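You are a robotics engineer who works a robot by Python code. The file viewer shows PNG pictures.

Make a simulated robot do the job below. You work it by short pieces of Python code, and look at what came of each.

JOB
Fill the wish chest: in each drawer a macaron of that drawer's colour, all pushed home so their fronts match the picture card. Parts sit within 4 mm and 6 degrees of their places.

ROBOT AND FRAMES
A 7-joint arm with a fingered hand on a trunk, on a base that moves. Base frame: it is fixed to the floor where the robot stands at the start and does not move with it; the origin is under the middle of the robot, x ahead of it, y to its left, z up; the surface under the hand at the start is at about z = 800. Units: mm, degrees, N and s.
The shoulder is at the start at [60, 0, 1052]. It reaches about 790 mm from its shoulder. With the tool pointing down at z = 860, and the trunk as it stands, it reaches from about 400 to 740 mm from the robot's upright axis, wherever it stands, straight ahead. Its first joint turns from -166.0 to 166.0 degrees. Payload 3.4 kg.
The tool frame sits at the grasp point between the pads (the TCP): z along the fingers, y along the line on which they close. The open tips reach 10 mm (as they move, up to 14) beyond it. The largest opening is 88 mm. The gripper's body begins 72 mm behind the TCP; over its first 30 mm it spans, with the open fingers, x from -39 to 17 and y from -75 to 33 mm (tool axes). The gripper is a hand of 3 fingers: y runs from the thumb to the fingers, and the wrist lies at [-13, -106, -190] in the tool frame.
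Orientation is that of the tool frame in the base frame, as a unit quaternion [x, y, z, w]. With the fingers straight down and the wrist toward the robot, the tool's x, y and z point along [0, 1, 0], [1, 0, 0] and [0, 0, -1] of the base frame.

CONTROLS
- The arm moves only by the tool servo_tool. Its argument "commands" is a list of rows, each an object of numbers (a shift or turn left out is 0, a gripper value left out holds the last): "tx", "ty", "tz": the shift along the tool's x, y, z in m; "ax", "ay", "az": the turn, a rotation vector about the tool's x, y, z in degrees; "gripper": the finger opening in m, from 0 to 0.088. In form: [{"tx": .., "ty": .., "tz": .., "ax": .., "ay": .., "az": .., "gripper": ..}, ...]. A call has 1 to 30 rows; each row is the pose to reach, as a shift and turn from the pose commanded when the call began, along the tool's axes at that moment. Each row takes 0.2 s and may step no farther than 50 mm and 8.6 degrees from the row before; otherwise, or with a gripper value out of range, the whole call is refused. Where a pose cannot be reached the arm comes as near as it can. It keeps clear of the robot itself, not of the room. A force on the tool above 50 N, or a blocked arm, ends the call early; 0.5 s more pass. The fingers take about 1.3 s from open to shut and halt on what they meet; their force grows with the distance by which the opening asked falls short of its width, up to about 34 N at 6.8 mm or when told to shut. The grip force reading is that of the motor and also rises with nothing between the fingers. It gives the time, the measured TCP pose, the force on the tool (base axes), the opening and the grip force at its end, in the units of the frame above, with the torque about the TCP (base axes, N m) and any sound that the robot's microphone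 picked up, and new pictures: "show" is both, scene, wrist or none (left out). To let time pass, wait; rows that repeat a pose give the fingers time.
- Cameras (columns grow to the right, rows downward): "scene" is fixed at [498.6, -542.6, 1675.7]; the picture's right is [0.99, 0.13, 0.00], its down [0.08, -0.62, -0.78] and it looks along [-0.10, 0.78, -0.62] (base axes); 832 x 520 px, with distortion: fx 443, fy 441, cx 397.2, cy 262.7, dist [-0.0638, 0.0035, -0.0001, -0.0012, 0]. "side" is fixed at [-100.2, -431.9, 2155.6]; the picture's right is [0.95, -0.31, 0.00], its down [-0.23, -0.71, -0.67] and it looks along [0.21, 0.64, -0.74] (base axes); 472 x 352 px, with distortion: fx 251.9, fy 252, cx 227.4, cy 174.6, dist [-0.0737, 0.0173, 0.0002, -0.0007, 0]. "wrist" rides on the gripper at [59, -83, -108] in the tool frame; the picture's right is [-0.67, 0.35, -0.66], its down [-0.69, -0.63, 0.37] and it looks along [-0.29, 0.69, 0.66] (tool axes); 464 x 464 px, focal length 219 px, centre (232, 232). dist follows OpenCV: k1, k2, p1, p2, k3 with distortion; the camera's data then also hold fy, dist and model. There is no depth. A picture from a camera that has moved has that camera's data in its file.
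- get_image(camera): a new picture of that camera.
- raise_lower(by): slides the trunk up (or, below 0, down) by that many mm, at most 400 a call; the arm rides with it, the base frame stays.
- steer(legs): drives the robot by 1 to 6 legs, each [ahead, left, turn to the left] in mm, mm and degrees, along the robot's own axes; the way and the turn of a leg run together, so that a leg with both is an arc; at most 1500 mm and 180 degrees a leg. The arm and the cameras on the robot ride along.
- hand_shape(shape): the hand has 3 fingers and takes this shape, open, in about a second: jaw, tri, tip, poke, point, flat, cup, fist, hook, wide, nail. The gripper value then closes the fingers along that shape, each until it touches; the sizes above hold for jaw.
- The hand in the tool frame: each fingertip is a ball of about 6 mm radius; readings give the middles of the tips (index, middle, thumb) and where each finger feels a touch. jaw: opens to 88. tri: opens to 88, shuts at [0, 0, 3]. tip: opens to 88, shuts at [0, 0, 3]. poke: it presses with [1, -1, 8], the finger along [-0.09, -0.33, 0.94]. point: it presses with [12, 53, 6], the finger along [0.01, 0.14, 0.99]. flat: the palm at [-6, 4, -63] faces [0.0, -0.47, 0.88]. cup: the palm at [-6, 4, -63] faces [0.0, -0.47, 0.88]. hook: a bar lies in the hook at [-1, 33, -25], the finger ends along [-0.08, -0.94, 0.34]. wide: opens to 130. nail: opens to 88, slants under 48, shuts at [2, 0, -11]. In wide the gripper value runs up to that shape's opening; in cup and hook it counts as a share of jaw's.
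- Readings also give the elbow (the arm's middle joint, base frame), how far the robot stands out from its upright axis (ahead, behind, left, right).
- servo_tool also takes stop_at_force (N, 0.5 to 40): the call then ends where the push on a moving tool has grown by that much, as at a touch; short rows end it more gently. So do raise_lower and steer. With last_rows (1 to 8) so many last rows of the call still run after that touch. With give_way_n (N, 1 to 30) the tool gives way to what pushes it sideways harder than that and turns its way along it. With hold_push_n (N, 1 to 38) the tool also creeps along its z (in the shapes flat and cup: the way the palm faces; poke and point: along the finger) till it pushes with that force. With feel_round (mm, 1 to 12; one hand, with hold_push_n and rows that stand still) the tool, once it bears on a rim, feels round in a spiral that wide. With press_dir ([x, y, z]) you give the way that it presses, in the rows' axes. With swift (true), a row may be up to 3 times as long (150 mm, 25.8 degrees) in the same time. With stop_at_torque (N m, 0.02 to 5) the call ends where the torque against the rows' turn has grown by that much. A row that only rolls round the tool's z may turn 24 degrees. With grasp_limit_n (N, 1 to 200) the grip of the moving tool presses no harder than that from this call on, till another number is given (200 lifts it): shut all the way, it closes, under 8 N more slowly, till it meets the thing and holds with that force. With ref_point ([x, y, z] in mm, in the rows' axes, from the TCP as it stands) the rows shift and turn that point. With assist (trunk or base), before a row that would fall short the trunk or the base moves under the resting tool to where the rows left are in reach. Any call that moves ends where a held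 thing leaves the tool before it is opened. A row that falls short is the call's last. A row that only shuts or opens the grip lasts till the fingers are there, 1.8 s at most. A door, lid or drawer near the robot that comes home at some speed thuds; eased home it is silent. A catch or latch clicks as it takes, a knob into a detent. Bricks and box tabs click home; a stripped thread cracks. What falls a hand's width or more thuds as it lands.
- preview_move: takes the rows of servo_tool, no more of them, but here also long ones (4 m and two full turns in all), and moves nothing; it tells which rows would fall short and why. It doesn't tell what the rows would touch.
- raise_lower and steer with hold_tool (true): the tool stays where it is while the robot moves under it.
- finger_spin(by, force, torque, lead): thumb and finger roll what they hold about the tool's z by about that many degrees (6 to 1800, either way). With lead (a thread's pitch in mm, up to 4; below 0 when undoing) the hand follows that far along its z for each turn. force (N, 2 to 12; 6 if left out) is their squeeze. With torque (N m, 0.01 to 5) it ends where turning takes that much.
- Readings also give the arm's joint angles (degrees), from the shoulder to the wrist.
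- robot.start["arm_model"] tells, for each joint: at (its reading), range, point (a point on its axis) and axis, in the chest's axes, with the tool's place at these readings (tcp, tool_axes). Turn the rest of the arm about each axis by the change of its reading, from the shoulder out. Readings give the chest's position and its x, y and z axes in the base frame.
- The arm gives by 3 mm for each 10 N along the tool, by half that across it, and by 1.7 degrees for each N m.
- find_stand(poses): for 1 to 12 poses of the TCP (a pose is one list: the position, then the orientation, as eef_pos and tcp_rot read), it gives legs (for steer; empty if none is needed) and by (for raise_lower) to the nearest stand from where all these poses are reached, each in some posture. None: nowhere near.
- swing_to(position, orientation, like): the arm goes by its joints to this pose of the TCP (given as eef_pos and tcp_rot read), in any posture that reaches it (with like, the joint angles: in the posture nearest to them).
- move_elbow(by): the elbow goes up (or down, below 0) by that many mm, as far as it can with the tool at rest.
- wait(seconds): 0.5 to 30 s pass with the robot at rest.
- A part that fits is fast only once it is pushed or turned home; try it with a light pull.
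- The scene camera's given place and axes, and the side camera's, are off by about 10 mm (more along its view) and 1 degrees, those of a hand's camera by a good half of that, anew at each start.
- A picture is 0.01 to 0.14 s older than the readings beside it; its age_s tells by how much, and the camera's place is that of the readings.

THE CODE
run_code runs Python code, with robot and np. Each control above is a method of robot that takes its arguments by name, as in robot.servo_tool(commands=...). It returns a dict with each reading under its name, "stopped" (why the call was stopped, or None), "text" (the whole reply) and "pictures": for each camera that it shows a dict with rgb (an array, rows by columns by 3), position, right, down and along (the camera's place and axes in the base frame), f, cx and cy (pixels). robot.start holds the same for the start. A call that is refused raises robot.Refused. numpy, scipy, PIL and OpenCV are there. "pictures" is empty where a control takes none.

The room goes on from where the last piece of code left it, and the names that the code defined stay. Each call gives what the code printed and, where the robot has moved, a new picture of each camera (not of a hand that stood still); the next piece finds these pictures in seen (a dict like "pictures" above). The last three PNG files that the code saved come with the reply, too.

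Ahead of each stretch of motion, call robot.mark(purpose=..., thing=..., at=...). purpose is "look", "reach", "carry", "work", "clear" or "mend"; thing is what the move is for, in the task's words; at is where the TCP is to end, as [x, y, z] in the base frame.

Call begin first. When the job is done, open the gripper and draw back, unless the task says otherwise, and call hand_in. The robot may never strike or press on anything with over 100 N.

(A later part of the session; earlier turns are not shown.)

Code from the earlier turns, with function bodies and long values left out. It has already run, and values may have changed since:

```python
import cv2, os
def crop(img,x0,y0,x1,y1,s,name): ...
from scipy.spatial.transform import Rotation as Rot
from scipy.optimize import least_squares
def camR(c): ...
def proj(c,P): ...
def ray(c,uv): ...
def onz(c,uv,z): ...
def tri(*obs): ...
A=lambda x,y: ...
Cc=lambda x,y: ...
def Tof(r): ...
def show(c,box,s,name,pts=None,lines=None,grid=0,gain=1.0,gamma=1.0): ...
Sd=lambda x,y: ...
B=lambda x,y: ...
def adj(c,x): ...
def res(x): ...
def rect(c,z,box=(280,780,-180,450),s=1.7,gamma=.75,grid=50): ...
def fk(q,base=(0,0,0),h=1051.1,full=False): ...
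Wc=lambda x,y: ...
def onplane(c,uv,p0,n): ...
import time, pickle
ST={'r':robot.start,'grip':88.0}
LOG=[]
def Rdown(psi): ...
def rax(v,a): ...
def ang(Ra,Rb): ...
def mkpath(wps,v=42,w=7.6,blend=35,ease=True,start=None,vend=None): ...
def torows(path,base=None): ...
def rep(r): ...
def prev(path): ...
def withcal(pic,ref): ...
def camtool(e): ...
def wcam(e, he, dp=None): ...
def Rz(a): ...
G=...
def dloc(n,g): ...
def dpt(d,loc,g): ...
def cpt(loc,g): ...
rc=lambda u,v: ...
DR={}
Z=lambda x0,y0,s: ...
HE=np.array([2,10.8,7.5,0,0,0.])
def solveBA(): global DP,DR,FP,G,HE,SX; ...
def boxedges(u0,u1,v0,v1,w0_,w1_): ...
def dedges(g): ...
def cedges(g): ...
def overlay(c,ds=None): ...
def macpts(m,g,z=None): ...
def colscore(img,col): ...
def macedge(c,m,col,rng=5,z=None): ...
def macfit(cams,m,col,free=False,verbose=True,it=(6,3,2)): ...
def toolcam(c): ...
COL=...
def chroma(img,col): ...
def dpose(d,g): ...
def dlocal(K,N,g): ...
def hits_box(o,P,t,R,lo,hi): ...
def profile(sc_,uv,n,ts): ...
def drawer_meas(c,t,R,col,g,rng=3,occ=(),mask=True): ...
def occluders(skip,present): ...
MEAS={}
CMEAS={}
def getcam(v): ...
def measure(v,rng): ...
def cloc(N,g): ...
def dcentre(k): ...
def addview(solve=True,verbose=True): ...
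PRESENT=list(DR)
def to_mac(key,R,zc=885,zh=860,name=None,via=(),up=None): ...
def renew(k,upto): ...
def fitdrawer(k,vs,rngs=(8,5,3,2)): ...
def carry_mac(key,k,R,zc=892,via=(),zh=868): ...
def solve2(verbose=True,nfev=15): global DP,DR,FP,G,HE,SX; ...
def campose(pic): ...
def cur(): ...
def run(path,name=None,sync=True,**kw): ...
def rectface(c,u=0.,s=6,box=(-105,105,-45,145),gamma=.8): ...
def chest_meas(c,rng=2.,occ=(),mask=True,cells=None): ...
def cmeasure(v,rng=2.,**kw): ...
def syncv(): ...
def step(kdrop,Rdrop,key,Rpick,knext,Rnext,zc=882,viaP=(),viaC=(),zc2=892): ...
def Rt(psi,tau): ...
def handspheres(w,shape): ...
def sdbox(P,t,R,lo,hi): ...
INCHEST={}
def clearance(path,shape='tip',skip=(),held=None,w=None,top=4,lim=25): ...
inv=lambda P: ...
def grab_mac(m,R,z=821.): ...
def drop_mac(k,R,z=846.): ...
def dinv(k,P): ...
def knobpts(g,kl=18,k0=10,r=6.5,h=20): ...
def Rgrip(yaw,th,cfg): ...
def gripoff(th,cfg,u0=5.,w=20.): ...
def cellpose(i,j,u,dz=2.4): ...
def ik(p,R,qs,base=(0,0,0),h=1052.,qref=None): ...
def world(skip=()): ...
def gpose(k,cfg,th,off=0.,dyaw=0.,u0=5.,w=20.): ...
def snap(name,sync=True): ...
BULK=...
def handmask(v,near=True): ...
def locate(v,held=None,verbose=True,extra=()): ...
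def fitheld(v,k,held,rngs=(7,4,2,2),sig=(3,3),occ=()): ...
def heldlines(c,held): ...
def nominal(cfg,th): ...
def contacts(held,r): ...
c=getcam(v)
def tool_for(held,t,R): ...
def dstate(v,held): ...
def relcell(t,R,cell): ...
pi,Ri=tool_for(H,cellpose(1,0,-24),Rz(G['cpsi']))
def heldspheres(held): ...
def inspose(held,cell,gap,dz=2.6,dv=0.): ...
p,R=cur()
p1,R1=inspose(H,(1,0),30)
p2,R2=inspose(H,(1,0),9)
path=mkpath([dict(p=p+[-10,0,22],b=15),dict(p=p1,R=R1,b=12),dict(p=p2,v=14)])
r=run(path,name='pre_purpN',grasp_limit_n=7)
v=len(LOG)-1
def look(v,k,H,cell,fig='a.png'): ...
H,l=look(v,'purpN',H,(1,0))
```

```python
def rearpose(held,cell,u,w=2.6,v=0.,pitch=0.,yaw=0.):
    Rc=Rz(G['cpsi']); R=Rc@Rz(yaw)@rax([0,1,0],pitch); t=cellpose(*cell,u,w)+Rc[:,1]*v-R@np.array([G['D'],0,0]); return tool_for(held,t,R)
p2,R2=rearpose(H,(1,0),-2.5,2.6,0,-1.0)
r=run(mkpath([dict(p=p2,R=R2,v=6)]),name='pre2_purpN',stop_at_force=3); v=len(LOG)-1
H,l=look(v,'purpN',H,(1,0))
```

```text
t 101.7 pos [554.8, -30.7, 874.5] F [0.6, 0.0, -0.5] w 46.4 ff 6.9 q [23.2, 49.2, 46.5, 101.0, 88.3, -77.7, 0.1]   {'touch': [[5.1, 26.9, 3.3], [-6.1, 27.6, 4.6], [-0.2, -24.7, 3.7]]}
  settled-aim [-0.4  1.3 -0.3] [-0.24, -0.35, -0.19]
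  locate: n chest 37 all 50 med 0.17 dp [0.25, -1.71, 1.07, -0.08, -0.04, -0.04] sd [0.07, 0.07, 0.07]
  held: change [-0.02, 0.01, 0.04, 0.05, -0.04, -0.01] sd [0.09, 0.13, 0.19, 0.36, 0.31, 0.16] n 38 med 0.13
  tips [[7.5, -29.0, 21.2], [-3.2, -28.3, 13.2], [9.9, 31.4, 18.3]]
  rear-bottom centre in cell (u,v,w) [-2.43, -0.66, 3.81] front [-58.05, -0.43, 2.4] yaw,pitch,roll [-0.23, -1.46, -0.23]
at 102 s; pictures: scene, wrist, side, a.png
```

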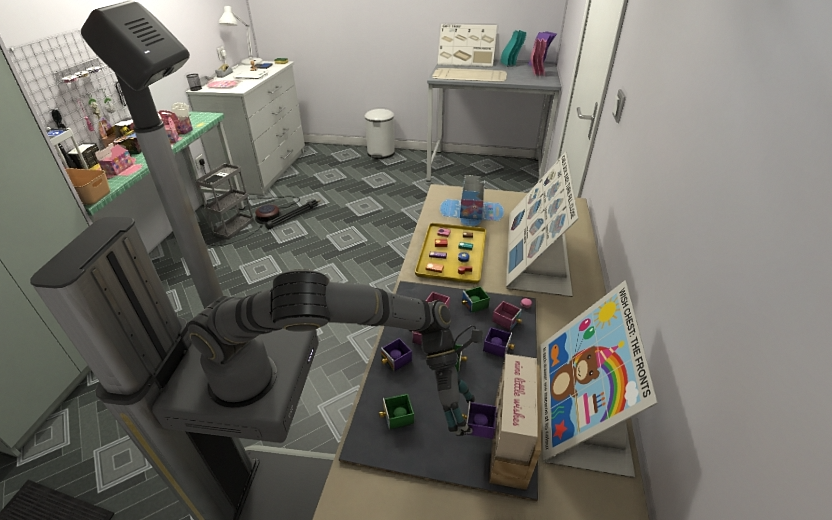

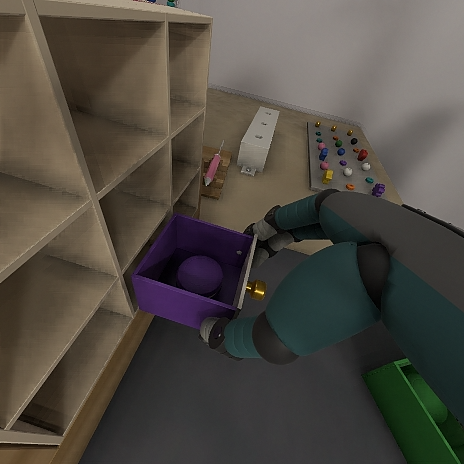

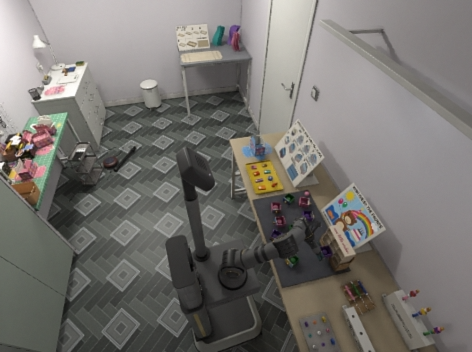

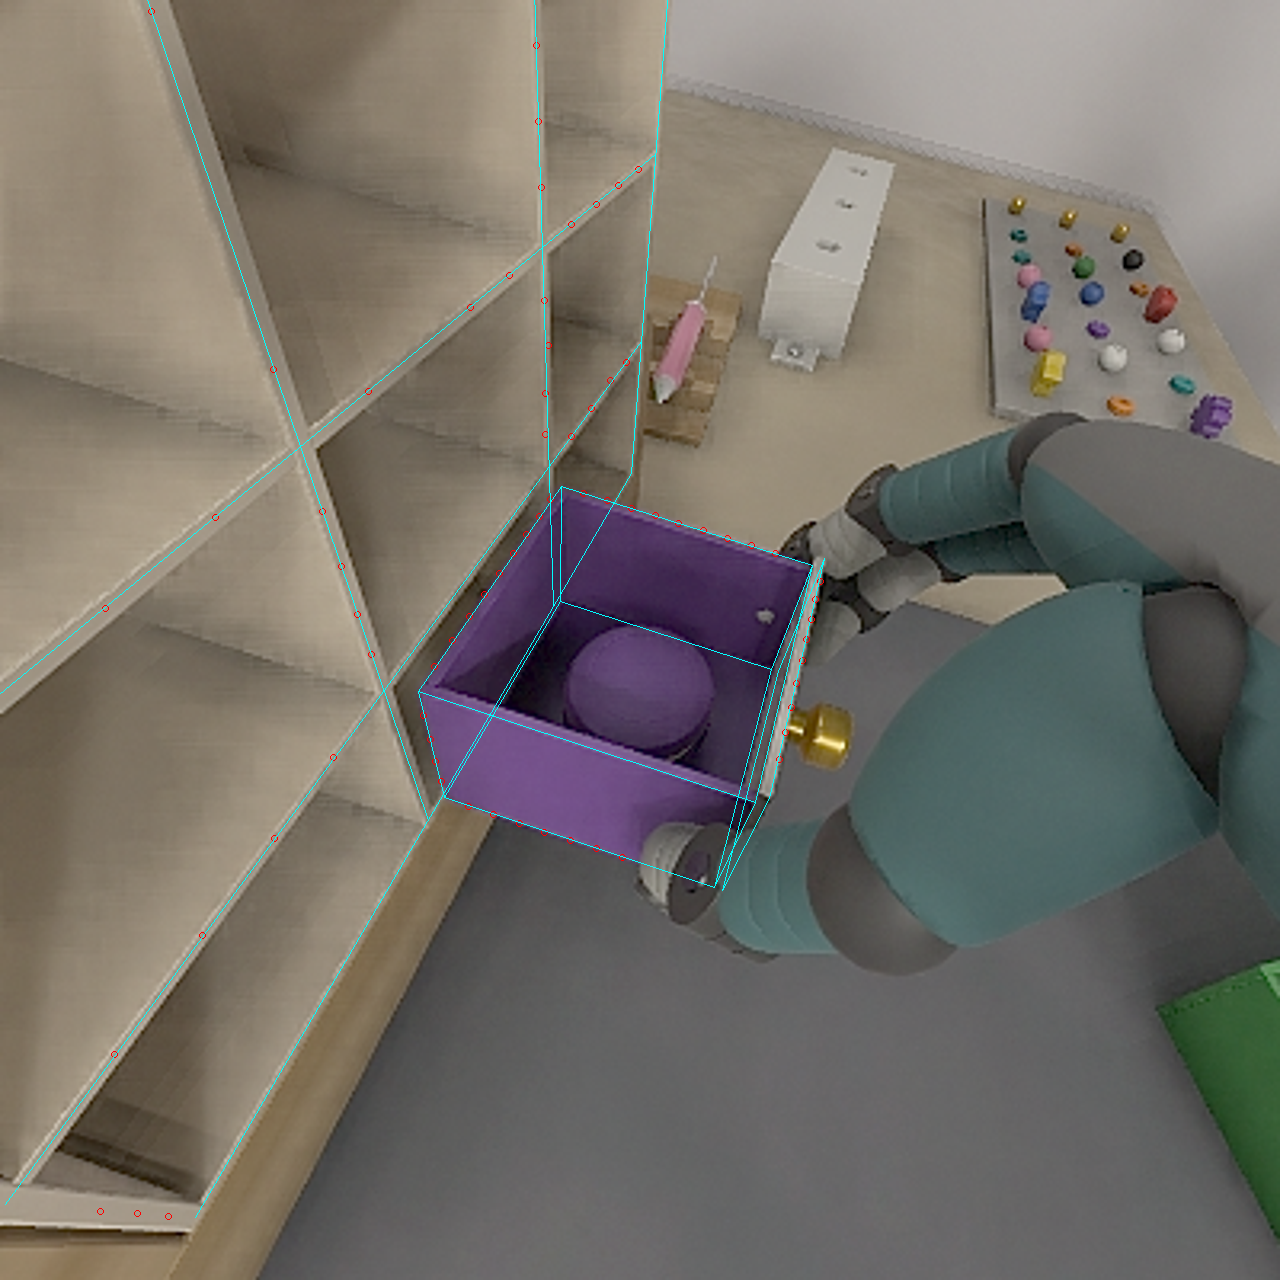

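```python
robot.mark(purpose='carry',thing='purple drawer with the bear belly',at=[float(z) for z in rearpose(H,(1,0),34,2.4,0,-1.4)[0]])
pa,Ra=rearpose(H,(1,0),0,2.6,0.1,-1.4); pb,Rb=rearpose(H,(1,0),34,2.4,0,-1.4)
path=mkpath([dict(p=pa,R=Ra,v=2.5,b=1),dict(p=pb,R=Rb,v=5)]); print(len(path),clearance(path,'jaw',w=48))
r=run(path,name='in_purpN',stop_at_force=4); v=len(LOG)-1
locate(v,H); syncv(); l=relcell(*dstate(v,H),(1,0)); c=getcam(v); show(c,(0,60,400,460),3.2,'a.png',gamma=.6,lines=heldlines(c,H)+overlay(c,[]))
```

```text
8 [('chest', -7.8, 'cam', 7), ('stand', 6.0, 'thumb', 7)]
t 103.9 pos [592.0, -32.6, 871.1] F [-0.4, -0.7, -0.2] w 46.3 ff 6.9 q [20.4, 54.1, 44.7, 90.5, 87.8, -77.1, -5.8]   {'touch': [[4.6, 27.4, 3.7], [-6.6, 27.5, 6.0], [1.6, -25.1, 3.1]]}
  settled-aim [-0.1  2.3 -1.5] [0.23, 0.3, 0.15]
  locate: n chest 19 all 28 med 0.2 dp [-0.34, -1.37, 0.56, 0.08, -0.17, -0.05] sd [0.1, 0.28, 0.12]
  rear-bottom centre in cell (u,v,w) [33.44, 1.11, 1.26] front [-22.18, 1.03, 0.06] yaw,pitch,roll [0.09, -1.24, 0.3]
at 104 s; pictures: scene, wrist, side, a.png
```

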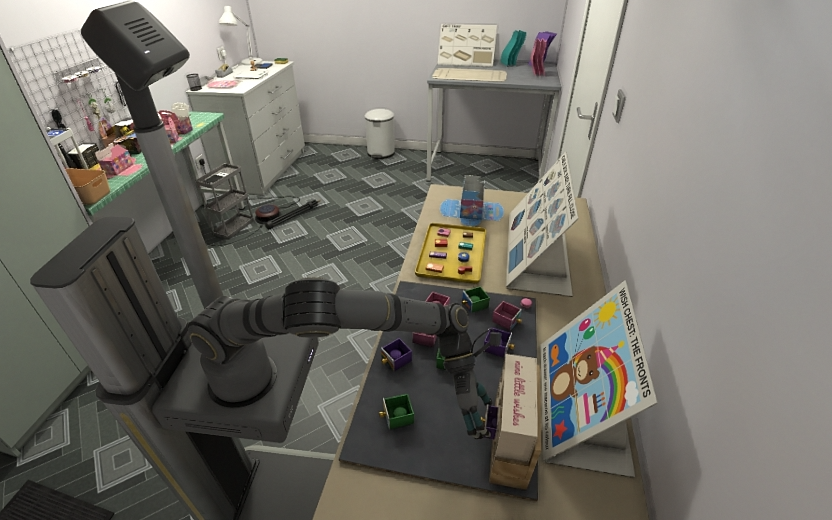

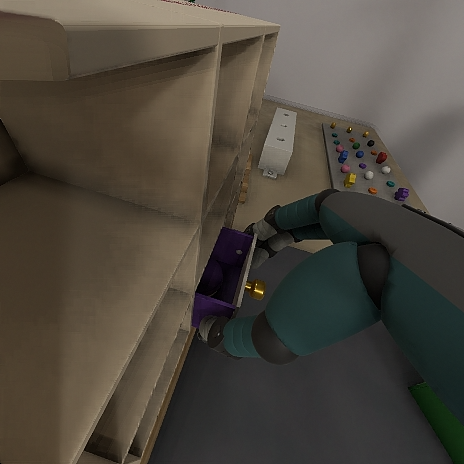

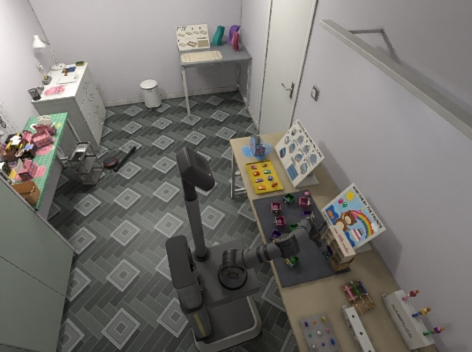

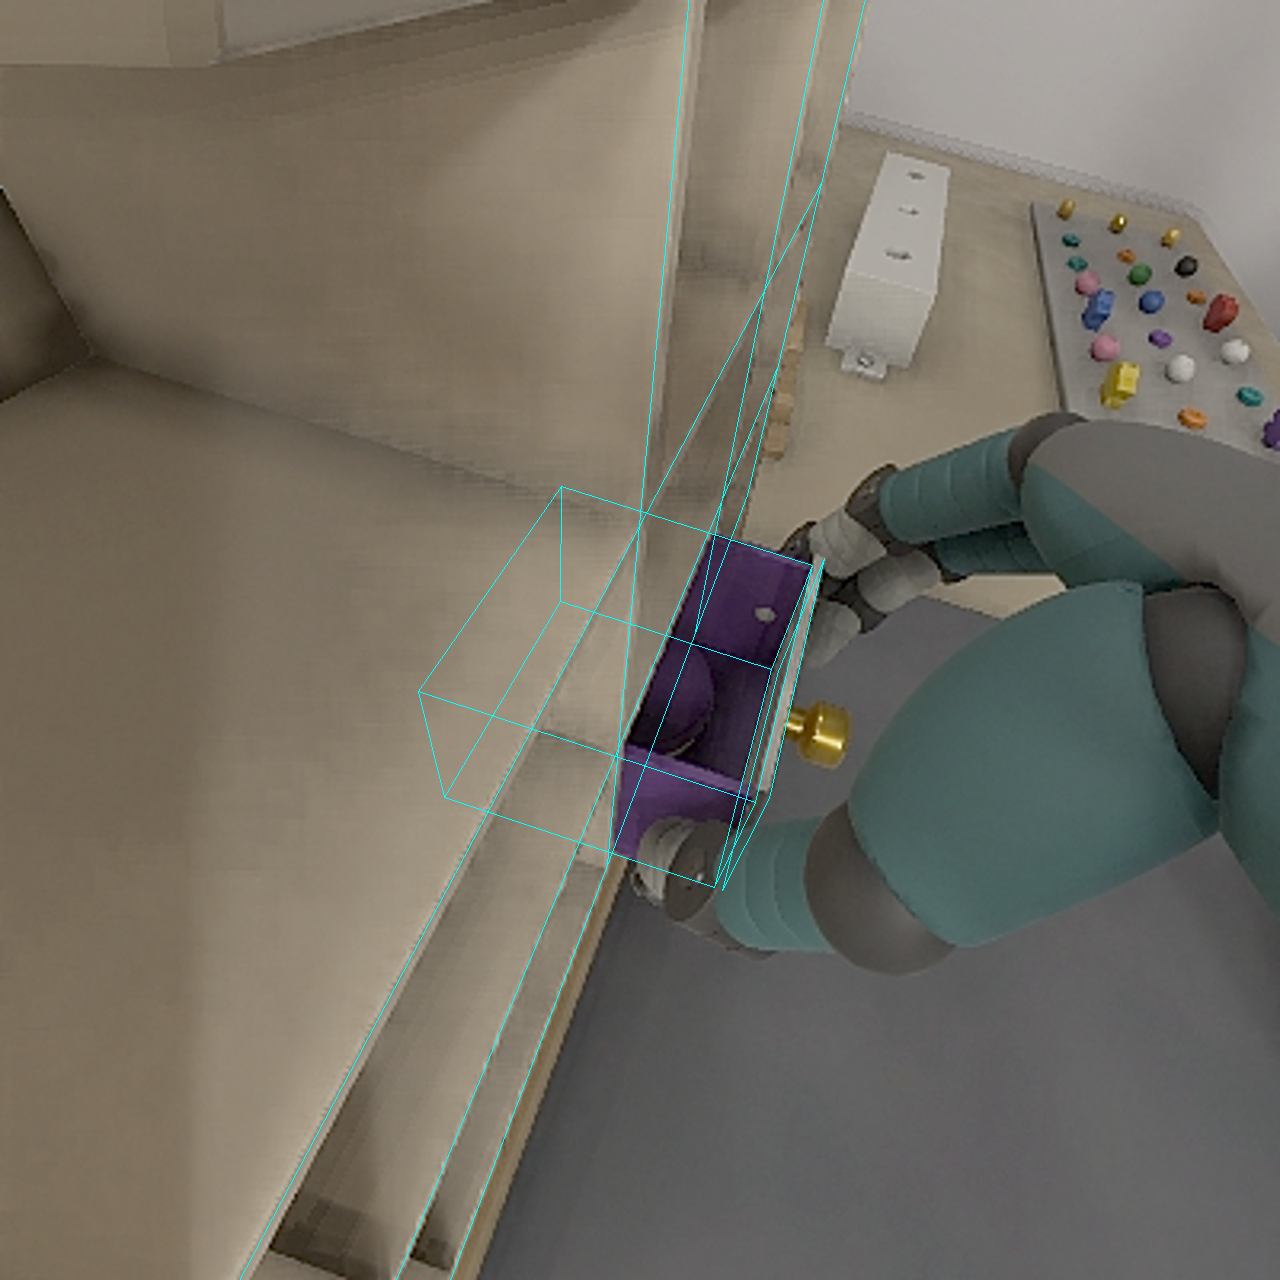

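```python
def pushpose(cell,cfg,th,u,op=24.,w=19.,v=0.):
    h=op/2+6; lead=np.array([5,h,3.]) if cfg=='B' else np.array([-9,h,3.]); thumb=np.array([0,-h,2.5])
    R0=Rgrip(0,th,cfg); a,b=R0@lead,R0@thumb; yaw=np.degrees(np.arctan((a[0]-b[0])/(a[1]-b[1])))
    R=Rz(G['cpsi']+yaw)@R0; mid=R@(lead+thumb)/2
    return cellpose(*cell,u-6,w)+Rz(G['cpsi'])[:,1]*v-mid,R
def release_path(cell,cfg,th,ufront,op=60.):
    p,R=cur(); p0,R0=pushpose(cell,cfg,th,ufront-4)
    path=[(p,R,op),(p,R,op)]
    g=ST['grip']; ST['grip']=op
    path+=mkpath([dict(p=p0,R=R0,v=14)]); ST['grip']=g
    path+=[(p0,R0,40.),(p0,R0,24.)]
    return path
cell=(1,0)
path=release_path(cell,'B',48,-22.2); print(len(path),clearance(path[2:],'jaw'))
pe,Re=pushpose(cell,'B',48,2); print(clearance([(pe,Re,24)],'jaw'),Rot.from_matrix(Re@Rgrip(G['cpsi'],48,'B').T).as_rotvec()*57.3)
Sp,nm=handspheres(24,'jaw'); P=pe+Sp[:,:3]@Re.T; d=sdbox(P,*world()['chest'])-Sp[:,3]; print({n:round(float(min(d[a] for a in range(len(nm)) if nm[a]==n)),0) for n in set(nm)})
robot.mark(purpose='work',thing='purple drawer with the bear belly',at=[float(z) for z in pe])
r=run(path,name='rel_purpN',stop_at_force=None) if False else run(path,name='rel_purpN'); v=len(LOG)-1
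print(r['fingertips'])
locate(v,extra=[(cellpose(*cell,-22,0),Rz(G['cpsi']),np.array([-15,-29,-3.]),np.array([30,29,43.]))]); syncv(); c=getcam(v)
def cell_lines(c,cell,u):
    t,R=cellpose(*cell,u,0),Rz(G['cpsi']); return [proj(c,t+np.array([a,b],float)@R.T) for a,b in dedges(G)[12:]]
show(c,(60,120,360,420),4,'a.png',gamma=.6,lines=cell_lines(c,cell,-22.2)+overlay(c,[]))
```

```text
11 [('chest', -1.8, 'cam', 0), ('stand', 8.2, 'thumb', 0)]
[('chest', -2.0, 'index', 0), ('stand', -2.0, 'index', 0)] [-0.   0.  -5.9]
{'thumb': -2.0, 'middle': 7.0, 'cam': 12.0, 'index': -2.0, 'wrist': 60.0, 'body': 45.0}
t 109.1 pos [574.3, -33.6, 871.7] F [-0.5, 0.0, -0.2] w 24.2 ff 0.1 q [19.8, 50.3, 41.1, 104.2, 75.8, -76.0, 17.0]   {}
  settled-aim [0.6 0.4 1.2] [-0.23, 0.4, -0.03]
[[5.0, 16.7, 3.0], [-9.2, 17.1, 3.1], [0.2, -17.0, 1.9]]
  locate: n chest 45 all 45 med 0.1 dp [-0.1, -1.76, 0.18, -0.02, 0.08, 0.09] sd [0.09, 0.13, 0.06]
at 109 s; pictures: scene, wrist, side, a.png
```

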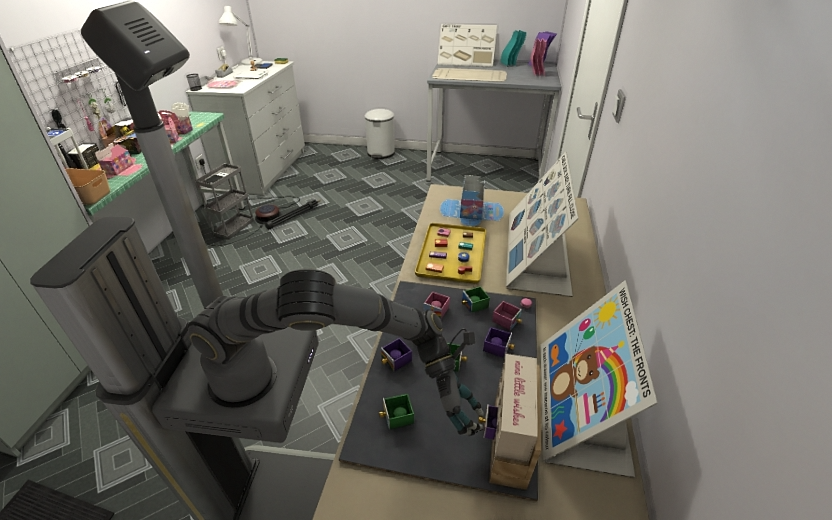

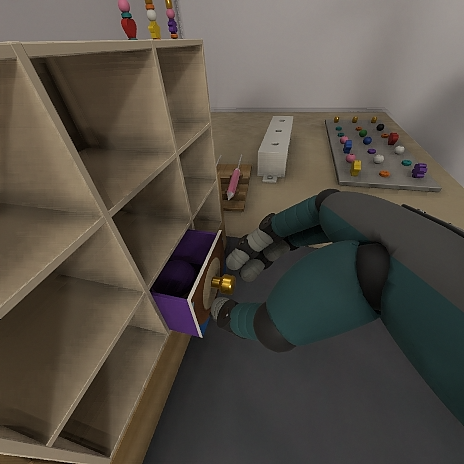

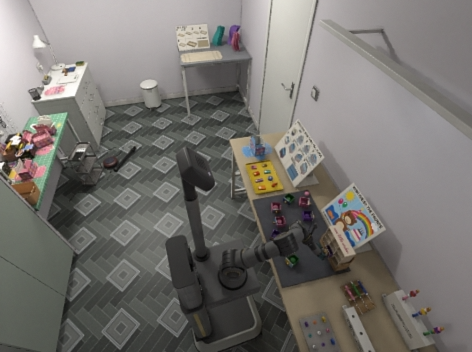

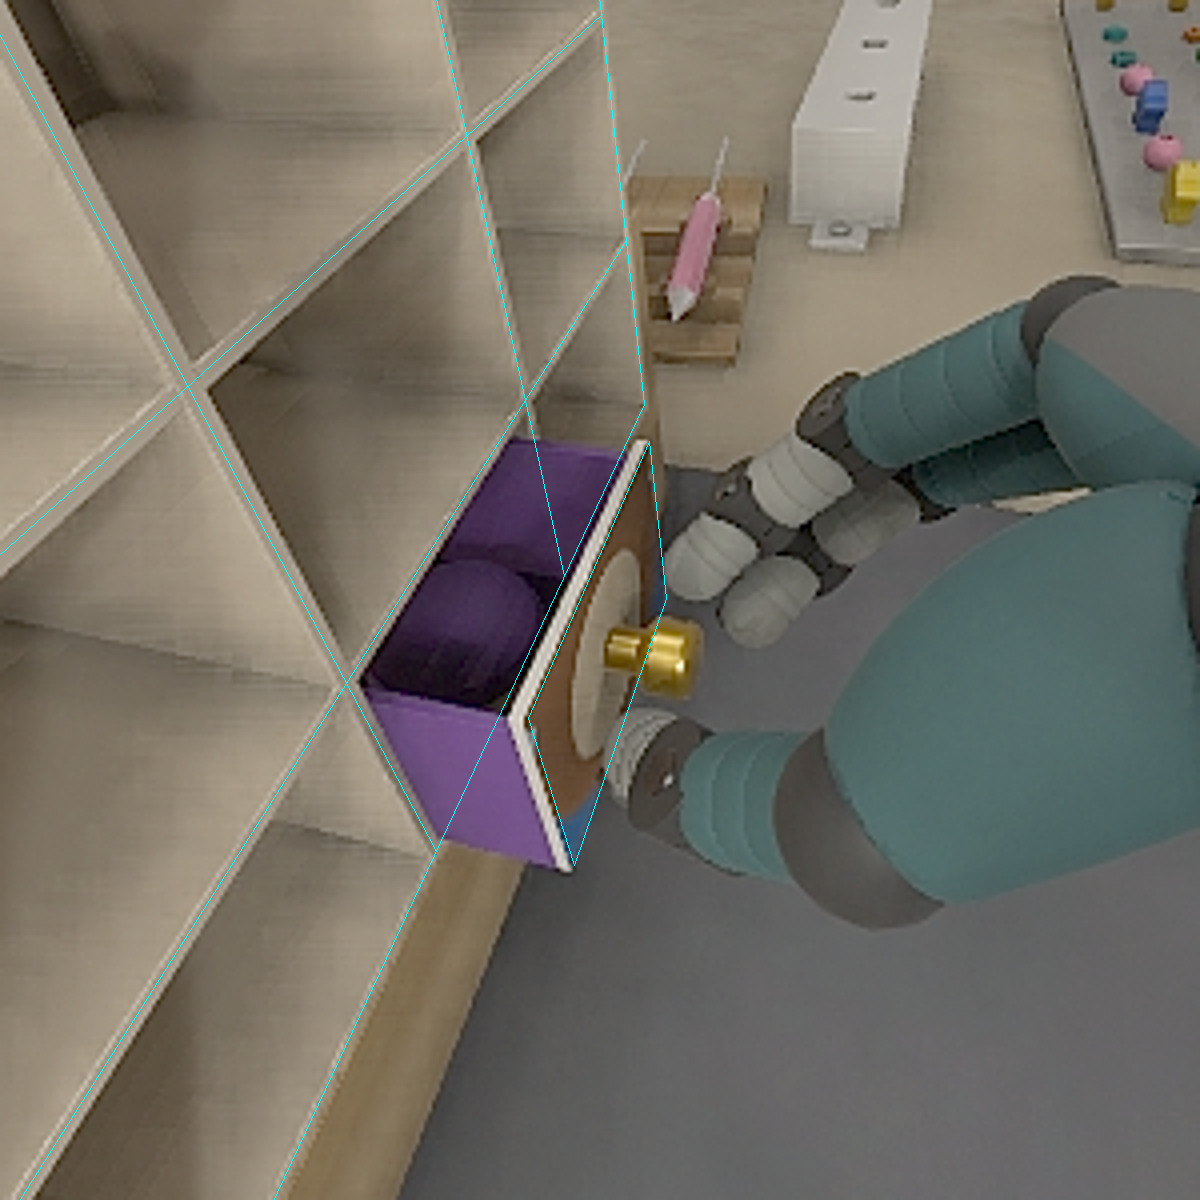

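```python
def push(cell,cfg,th,name,uend=7.,uslow=-2.):
    pa,Ra=pushpose(cell,cfg,th,uslow); pb,Rb=pushpose(cell,cfg,th,uend)
    r=run(mkpath([dict(p=pa,R=Ra,v=5,b=0),dict(p=pb,v=1.5)]),name=name,stop_at_force=3); return r
r=push(cell,'B',48,'home_purpN'); v=len(LOG)-1; print(r['text'])
locate(v,extra=[(cellpose(*cell,0,0),Rz(G['cpsi']),np.array([-15,-31,-5.]),np.array([30,31,47.]))]); syncv(); c=getcam(v)
print((c['tp']+np.array(r['fingertips'])@c['tR'].T-cellpose(*cell,0,0))@Rz(G['cpsi']))
show(c,(120,180,320,380),6,'a.png',gamma=.6,lines=cell_lines(c,cell,0)+overlay(c,[]))
```

```text
t 111.7 pos [601.2, -35.5, 869.6] F [-1.8, -0.6, 1.1] w 23.7 ff 0.0 q [17.8, 53.7, 39.7, 96.9, 75.3, -75.0, 13.7] STOP stopped in row 10: the force on the tool changed by as much as was asked; the commanded pose now lies on the row's line, as far along as the tool got {'touch': [None, None, [2.2, -20.9, 9.8]]}
  settled-aim [-3.9  2.2 -0.9] [-0.18, -0.04, -0.03]
t: 111.7
eef_pos: [601.2, -35.5, 869.6]
tcp_rot: [0.908, -0.094, 0.405, 0.044]
ft_force: [-1.8, -0.6, 1.1]
wrist_torque: [0.0, -0.01, 0.01]
gripper_width: 23.7
finger_force: 0.0
shape: jaw
fingertips: [[5.0, 18.4, 2.5], [-8.6, 17.1, 3.2], [-0.7, -18.0, 2.4]]
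touch: [-, -, [2.2, -20.9, 9.8]]
joint angles: [17.8, 53.7, 39.7, 96.9, 75.3, -75.0, 13.7]
elbow: [280.8, -46.6, 1184.3]
joints allow a turn about the tool's z of: [310.0, -360.0]
trunk travel left (down, up): [-524.0, 66.0]
robot x, y, heading: [-1.4, 1.2, -0.2]
stands out: [616.0, 245.0, 237.0, 237.0]
chest position: [-0.6, 0.7, 1051.7]
chest axes: [[1.0, 0.0, 0.0002], [0.0, 1.0, -0.0005], [-0.0002, 0.0005, 1.0]]
stopped in row 10: the force on the tool changed by as much as was asked; the commanded pose now lies on the row's line, as far along as the tool got
  locate: n chest 37 all 37 med 0.1 dp [-2.33, -0.87, 0.74, -0.03, 0.07, -0.02] sd [0.1, 0.16, 0.05]
[[ -5.8 -17.8  20.9]
 [-14.2 -15.7  10.3]
 [ -5.9  18.8  16.6]]
at 112 s; pictures: scene, wrist, side, a.png
```

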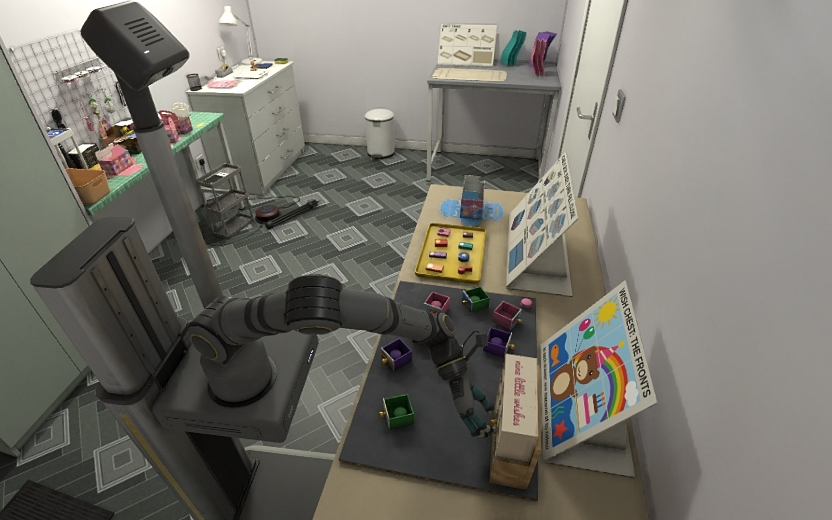

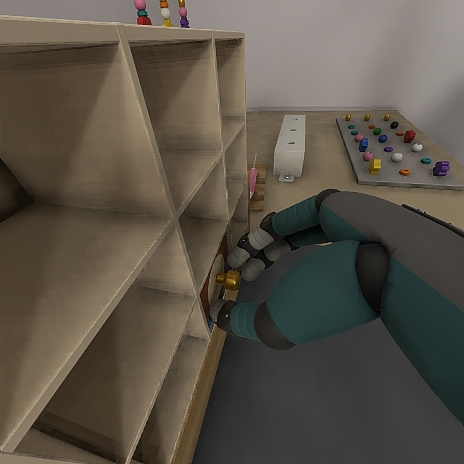

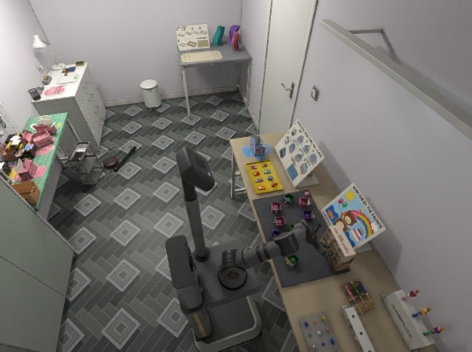

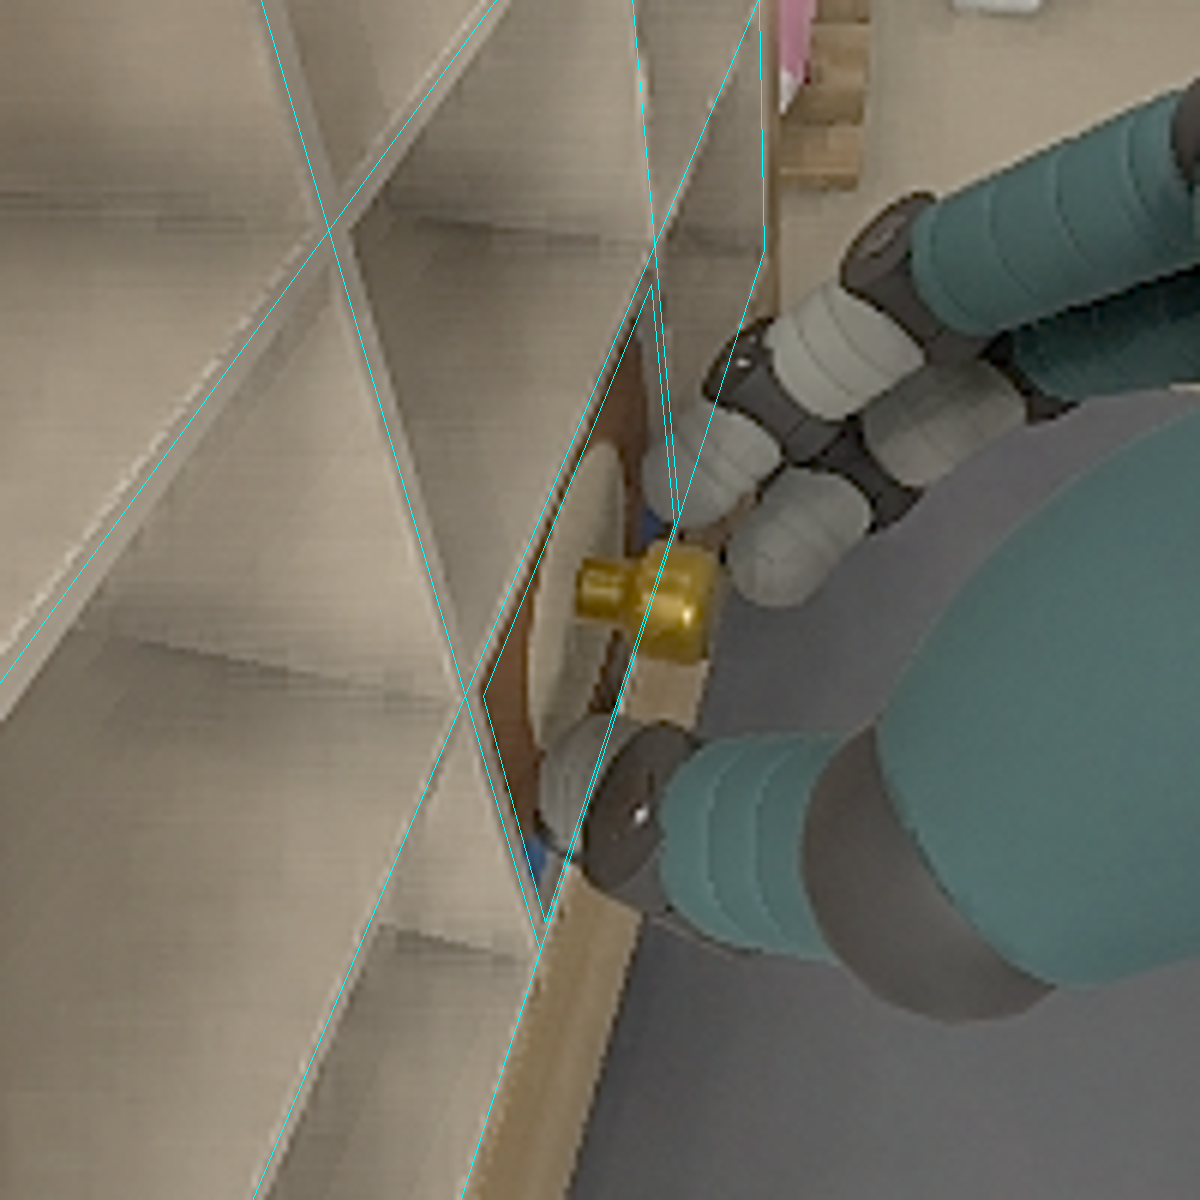

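```python
INCHEST['purpN']=(1,0)
def okreach(path):
    pr=robot.preview_move(commands=torows(path[::-1][::max(1,int(np.ceil(len(path)/30)))][::-1]))
    if 'every row is in reach' not in pr['text']: print(pr['text']); return False
    return True
def nominal(cfg,th,u0=6.,w=22.):
    R=Rgrip(0,th,cfg); return -R.T@gripoff(th,cfg,u0,w),R.T
U=Rz(G['cpsi'])[:,0]
k='fish'; pg,Rg=gpose(k,'B',44,0,0,6,22); p,R=cur(); ph=pg-Rg[:,2]*32
path=mkpath([dict(p=p-U*22+[0,0,4],g=24,b=12),dict(p=p-U*50+[0,30,35],g=40,b=30),dict(p=pg-Rg[:,2]*85+[0,0,10],R=Rg,g=68,b=30),dict(p=ph)])
cl=clearance(path[2:],'jaw'); print(len(path),cl,clearance([(pg,Rg,68)],'jaw'))
if okreach(path) and min(z[1] for z in cl)>1:
    robot.mark(purpose='reach',thing='green drawer with the fish',at=[float(z) for z in pg])
    r=run(path,name='g_fish'); v=len(LOG)-1; c=getcam(v); fitdrawer(k,[v],(6,3,2))
    show(c,(0,0,464,464),2.6,'a.png',gamma=.6,lines=overlay(c,PRESENT))
```

```text
14 [('fish', 10.6, 'index', 11)] [('mat', 7.6, 'middle', 0), ('fish', 7.7, 'thumb', 0), ('pinkL', 9.2, 'body', 0)]
t 115.1 pos [542.6, 359.2, 855.5] F [0.7, -0.9, 0.1] w 70.7 ff 0.0 q [-22.8, 68.3, 46.7, 74.1, 71.7, -77.6, -2.4]   {}
  settled-aim [2.7 1.  0.7] [0.2, -0.2, -0.19]
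   fish [550.8 363.   28.2] -> [550.1 364.   27.9] n 35 med 0.13
at 115 s; pictures: scene, wrist, side, a.png
```

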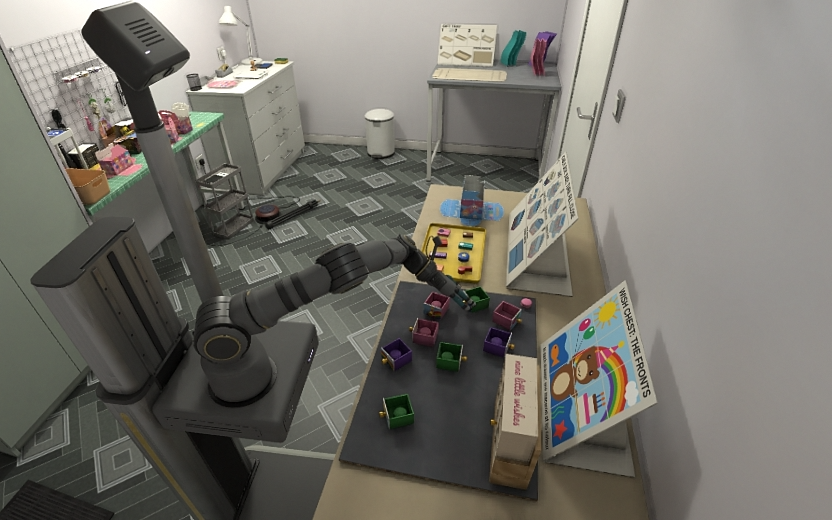

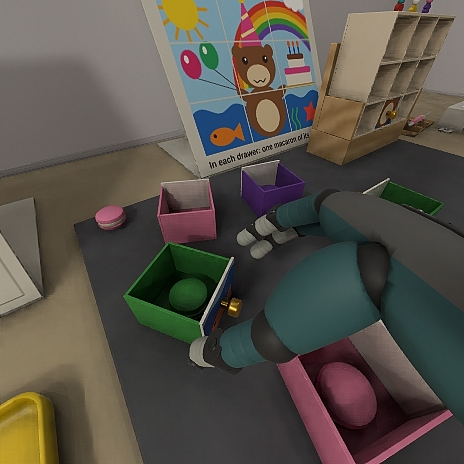

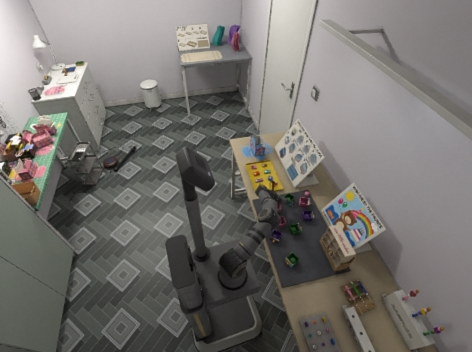

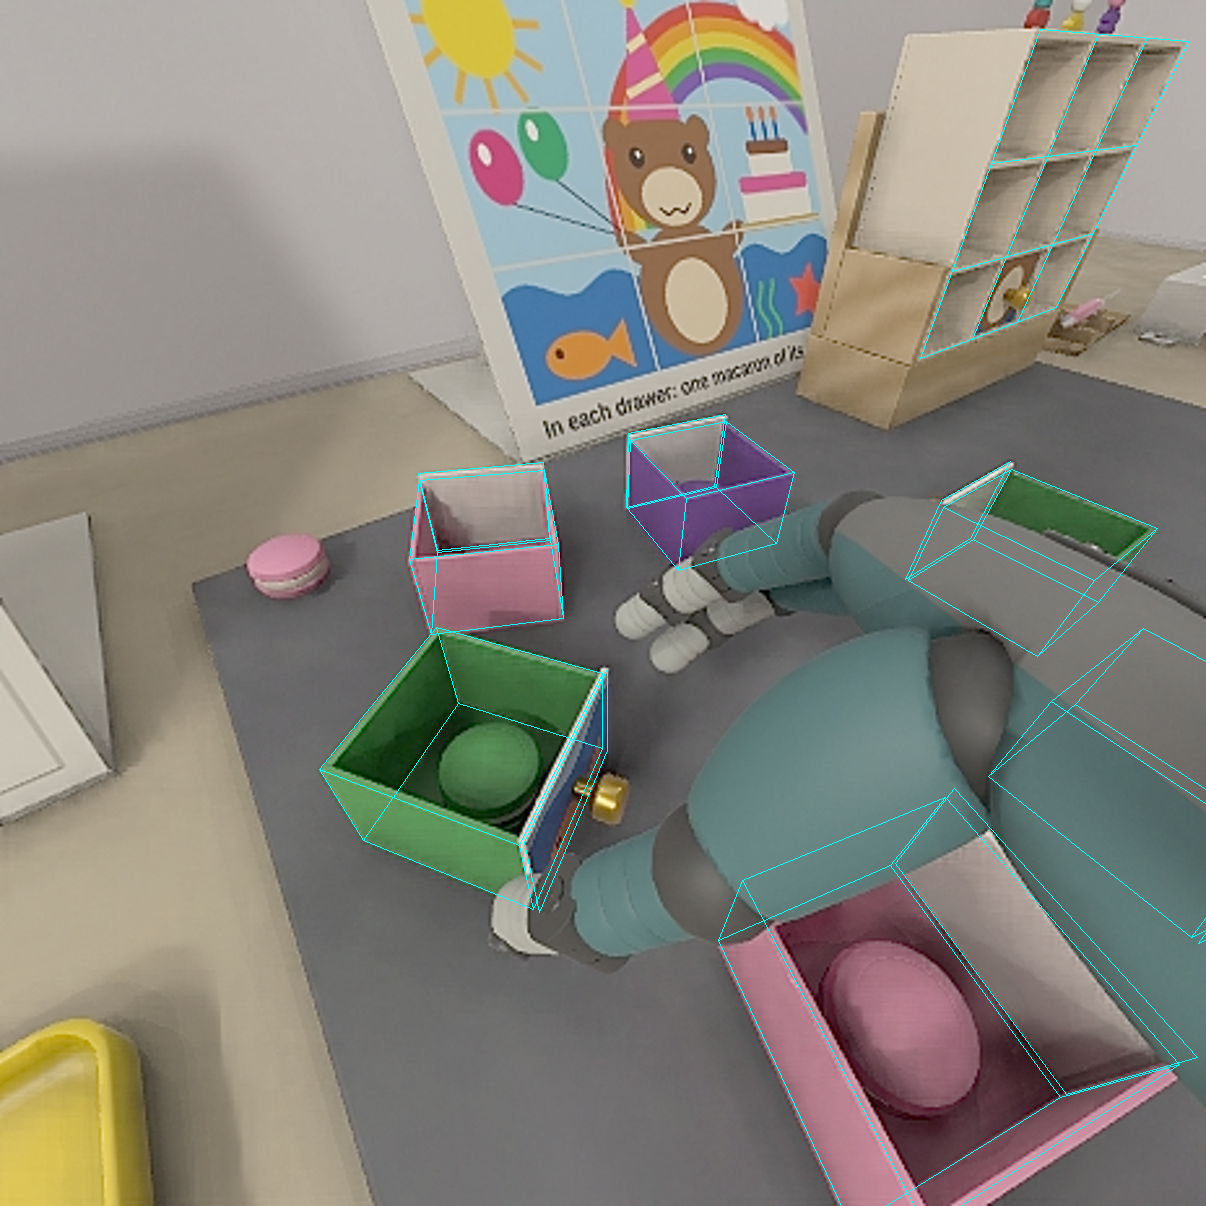

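```python
def locate(v,held=None,verbose=True,extra=(),inch=None):
    pres=LOG[v]['present']; DP.setdefault(v,np.zeros(6)); M=handmask(v); inch=INCHEST if inch is None else inch
    for rng in (3.,1.5,1.2):
        c=getcam(v); occ=[(*dpose(DR[k],G),np.array([-16,-27.,0]),np.array([57,27.,41])) for k in pres]+list(extra)
        for k,(i,j) in inch.items(): occ.append((cpt((0,(1-i)*G['py'],j*G['pz']+1.3),G),Rz(G['cpsi']),np.array([-15,-8,12.]),np.array([0,8,28.])))
        ho=[] if held is None else [(c['tp']+c['tR']@held[0],c['tR']@held[1],np.array([-3,-30.,-3]),np.array([59,30.,43]))]
        o,w=chest_meas(c,rng,occ+ho,mask=M)
        def free(N):
            cs=[(int(N[1])-1,int(N[2])),(int(N[1]),int(N[2]))] if N[1]==int(N[1]) else [(int(N[1]),int(N[2])-1),(int(N[1]),int(N[2]))]
            return not any(z in inch.values() for z in cs)
        o=[z for z in o if free(z[0])]
        ms=[]; MEAS[v]={}
        for k in pres:
            m=drawer_meas(c,*dpose(DR[k],G),COL[k],G,rng+.5,occluders(k,pres)+ho,mask=M)
            if m: K,N,n,q=MEAS[v][k]=[np.array(z) for z in zip(*m)]; t,R=dpose(DR[k],G); ms.append((t+dlocal(K,N,G)@R.T,n,q,(K!='P')*G['bias'],.5))
        if o: N,n,q=CMEAS[v]=[np.array(z) for z in zip(*o)]; ms.append((cpt(cloc(N,G),G),n,q,0,1.))
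        if not ms: print('  nothing to locate on'); return
        def res(x):
            cc=wcam(LOG[v],HE,x); return np.concatenate([(((proj(cc,P)-q)*n).sum(1)+b)/.4*wt for P,n,q,b,wt in ms]+[x/np.array([1.2]*3+[.1]*3)])
        s=least_squares(res,DP[v],loss='soft_l1'); DP[v]=s.x
    sd=np.sqrt(np.diag(np.linalg.inv(s.jac.T@s.jac)))
    LOG[v]['cpts']=np.array([z[2] for z in o]) if o else np.zeros((0,2))
    if verbose: print('  locate: n chest',len(o),'all',len(s.fun)-6,'med',(np.median(abs(s.fun[:-6]))*.4).round(2),'dp',s.x.round(2).tolist(),'sd',sd[:3].round(2).tolist())
print([(i,e['name']) for i,e in enumerate(LOG) if i>17])
for v_ in (19,20,21,22): locate(v_,H,inch={},verbose=False)
locate(24,extra=[(cellpose(1,0,-22,0),Rz(G['cpsi']),np.array([-15,-29,-3.]),np.array([30,29,43.]))],verbose=False); locate(25,verbose=False); locate(26,verbose=False)
SIGP=0.9; t0=time.time(); solve2(2); print(time.time()-t0)
```

```text
[(18, 'g_purpN'), (19, 'held_purpN'), (20, 'lift_purpN'), (21, 'pre_purpN'), (22, 'pre2_purpN'), (23, 'in_purpN'), (24, 'rel_purpN'), (25, 'home_purpN'), (26, 'g_fish')]
HE [2.36, 9.55, 7.76, -0.06, 0.1, 0.25] [0.37, 0.32, 0.62, 0.03, 0.02, 0.05]
{'zm': (808.75, 0.64), 'D': (55.63, 0.09), 'Wb': (52.3, 0.09), 'Hb': (37.42, 0.1), 'Hp': (40.12, 0.1), 'cx': (607.95, 0.44), 'cy': (-38.49, 0.34), 'cpsi': (-5.83, 0.07), 'cz': (850.07, 0.64), 'py': (57.09, 0.1), 'pz': (45.03, 0.08), 'bias': (0.24, 0.04)}
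{'fish': [550.8, 363.7, 27.9], 'pinkL': [457.6, 315.9, 68.4], 'star': [416.6, 242.3, -9.6], 'purpL': [358.9, 138.2, 42.9], 'greenN': [377.0, -11.3, 20.3], 'purpN': [554.1, -18.6, 95.8], 'greenM': [536.7, 160.3, 173.5], 'purpR': [654.2, 213.0, 161.1], 'pinkR': [681.2, 305.8, 147.9]}
0 116 0.17 dp [0.37, -0.37, -0.87, -0.01, -0.01, -0.05] eef-cam [ 1.1  0.1 -0.3] [0.04, 0.01, -0.12]
1 144 0.07 dp [-0.21, 0.14, -0.61, -0.03, 0.04, -0.0] eef-cam [1.  0.6 0.3] [0.03, 0.03, -0.04]
2 69 0.08 dp [0.62, -0.65, 0.17, 0.03, -0.03, 0.07] eef-cam [ 2.4 -0.8  0.5] [0.08, -0.01, -0.04]
3 48 0.07 dp [-0.33, -0.14, -0.43, -0.02, 0.02, -0.1] eef-cam [0.1 0.1 0.2] [-0.05, 0.03, -0.16]
4 100 0.1 dp [0.65, 0.61, -0.68, -0.0, 0.01, -0.0] eef-cam [1.2 1.5 0.4] [-0.06, 0.06, -0.08]
5 110 0.11 dp [0.57, -0.29, 0.0, 0.02, -0.03, -0.05] eef-cam [0.9 0.2 2.4] [-0.09, 0.05, -0.02]
6 96 0.07 dp [0.42, -0.92, 0.51, 0.05, 0.02, -0.01] eef-cam [2.6 0.8 1.6] [0.14, -0.12, 0.05]
7 131 0.07 dp [-0.39, -0.33, 0.49, -0.05, -0.01, 0.03] eef-cam [ 0.7 -0.4  2.5] [-0.05, 0.01, -0.03]
8 113 0.1 dp [-0.91, -0.56, -0.58, -0.02, 0.04, -0.06] eef-cam [-1.4 -0.6 -0.6] [-0.04, -0.08, -0.03]
9 71 0.07 dp [-0.08, 0.5, -0.36, -0.0, 0.03, 0.12] eef-cam [-0.6  0.2  0.1] [0.01, -0.06, 0.16]
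10 33 0.07 dp [-0.26, 1.1, 0.16, -0.04, -0.0, 0.06] eef-cam [0.2 1.4 1. ] [-0.2, -0.01, -0.01]
11 70 0.1 dp [-0.53, 0.62, 0.39, 0.05, 0.04, 0.02] eef-cam [0.  1.5 2.2] [0.04, 0.15, 0.12]
12 0 0.0 dp [-0.0, -0.0, 0.0, -0.0, -0.0, -0.0] eef-cam [-0.   1.5  1.4] [0.13, -0.03, -0.19]
13 53 0.06 dp [1.04, 0.74, -0.26, 0.0, -0.04, 0.0] eef-cam [1.7 0.9 0.7] [-0.07, 0.04, 0.01]
14 92 0.1 dp [-0.13, 0.82, 0.32, 0.01, -0.01, 0.01] eef-cam [0.7 1.8 0.4] [0.02, -0.1, 0.01]
15 166 0.08 dp [0.32, 0.4, 1.19, -0.03, 0.04, 0.08] eef-cam [1.6 1.  1.9] [-0.06, 0.01, 0.13]
16 165 0.1 dp [-0.65, -0.03, 0.12, -0.02, -0.0, 0.04] eef-cam [ 0.7 -0.9  1.6] [-0.03, 0.03, 0.14]
17 112 0.09 dp [0.45, 0.1, -1.12, 0.04, 0.01, 0.06] eef-cam [ 2.1  1.9 -1.1] [0.06, -0.11, 0.11]
18 128 0.11 dp [0.71, 0.2, 0.59, 0.04, 0.07, -0.02] eef-cam [1.4 0.3 0.5] [-0.13, 0.13, -0.13]
19 68 0.1 dp [-1.33, 0.59, -0.49, 0.01, -0.04, -0.06] eef-cam [ 0.2  1.5 -0.1] [0.05, -0.15, 0.05]
20 79 0.08 dp [-0.1, -0.33, 0.38, 0.14, 0.03, 0.01] eef-cam [ 0.1 -0.   0.3] [0.17, -0.01, -0.01]
21 57 0.11 dp [-1.45, -0.69, 1.17, -0.02, 0.02, -0.04] eef-cam [-0.5  0.5  1.7] [0.04, -0.02, 0.01]
22 49 0.13 dp [0.84, -0.57, 0.74, -0.02, -0.04, -0.04] eef-cam [0.7 0.7 1.1] [-0.02, -0.17, 0.01]
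24 42 0.11 dp [0.51, -0.72, -0.27, 0.01, 0.06, 0.05] eef-cam [ 2.1  1.1 -0.1] [0.21, 0.04, 0.07]
25 37 0.11 dp [-1.78, 0.25, 0.35, 0.02, 0.04, -0.03] eef-cam [ 0.5  0.8 -0.1] [-0.05, -0.01, -0.13]
26 122 0.07 dp [0.07, 0.18, -0.07, -0.0, 0.0, -0.05] eef-cam [-0.4  0.8  0.6] [-0.03, -0.07, -0.11]
7.447577476501465
at 115 s; pictures: none, as the robot has not moved
```

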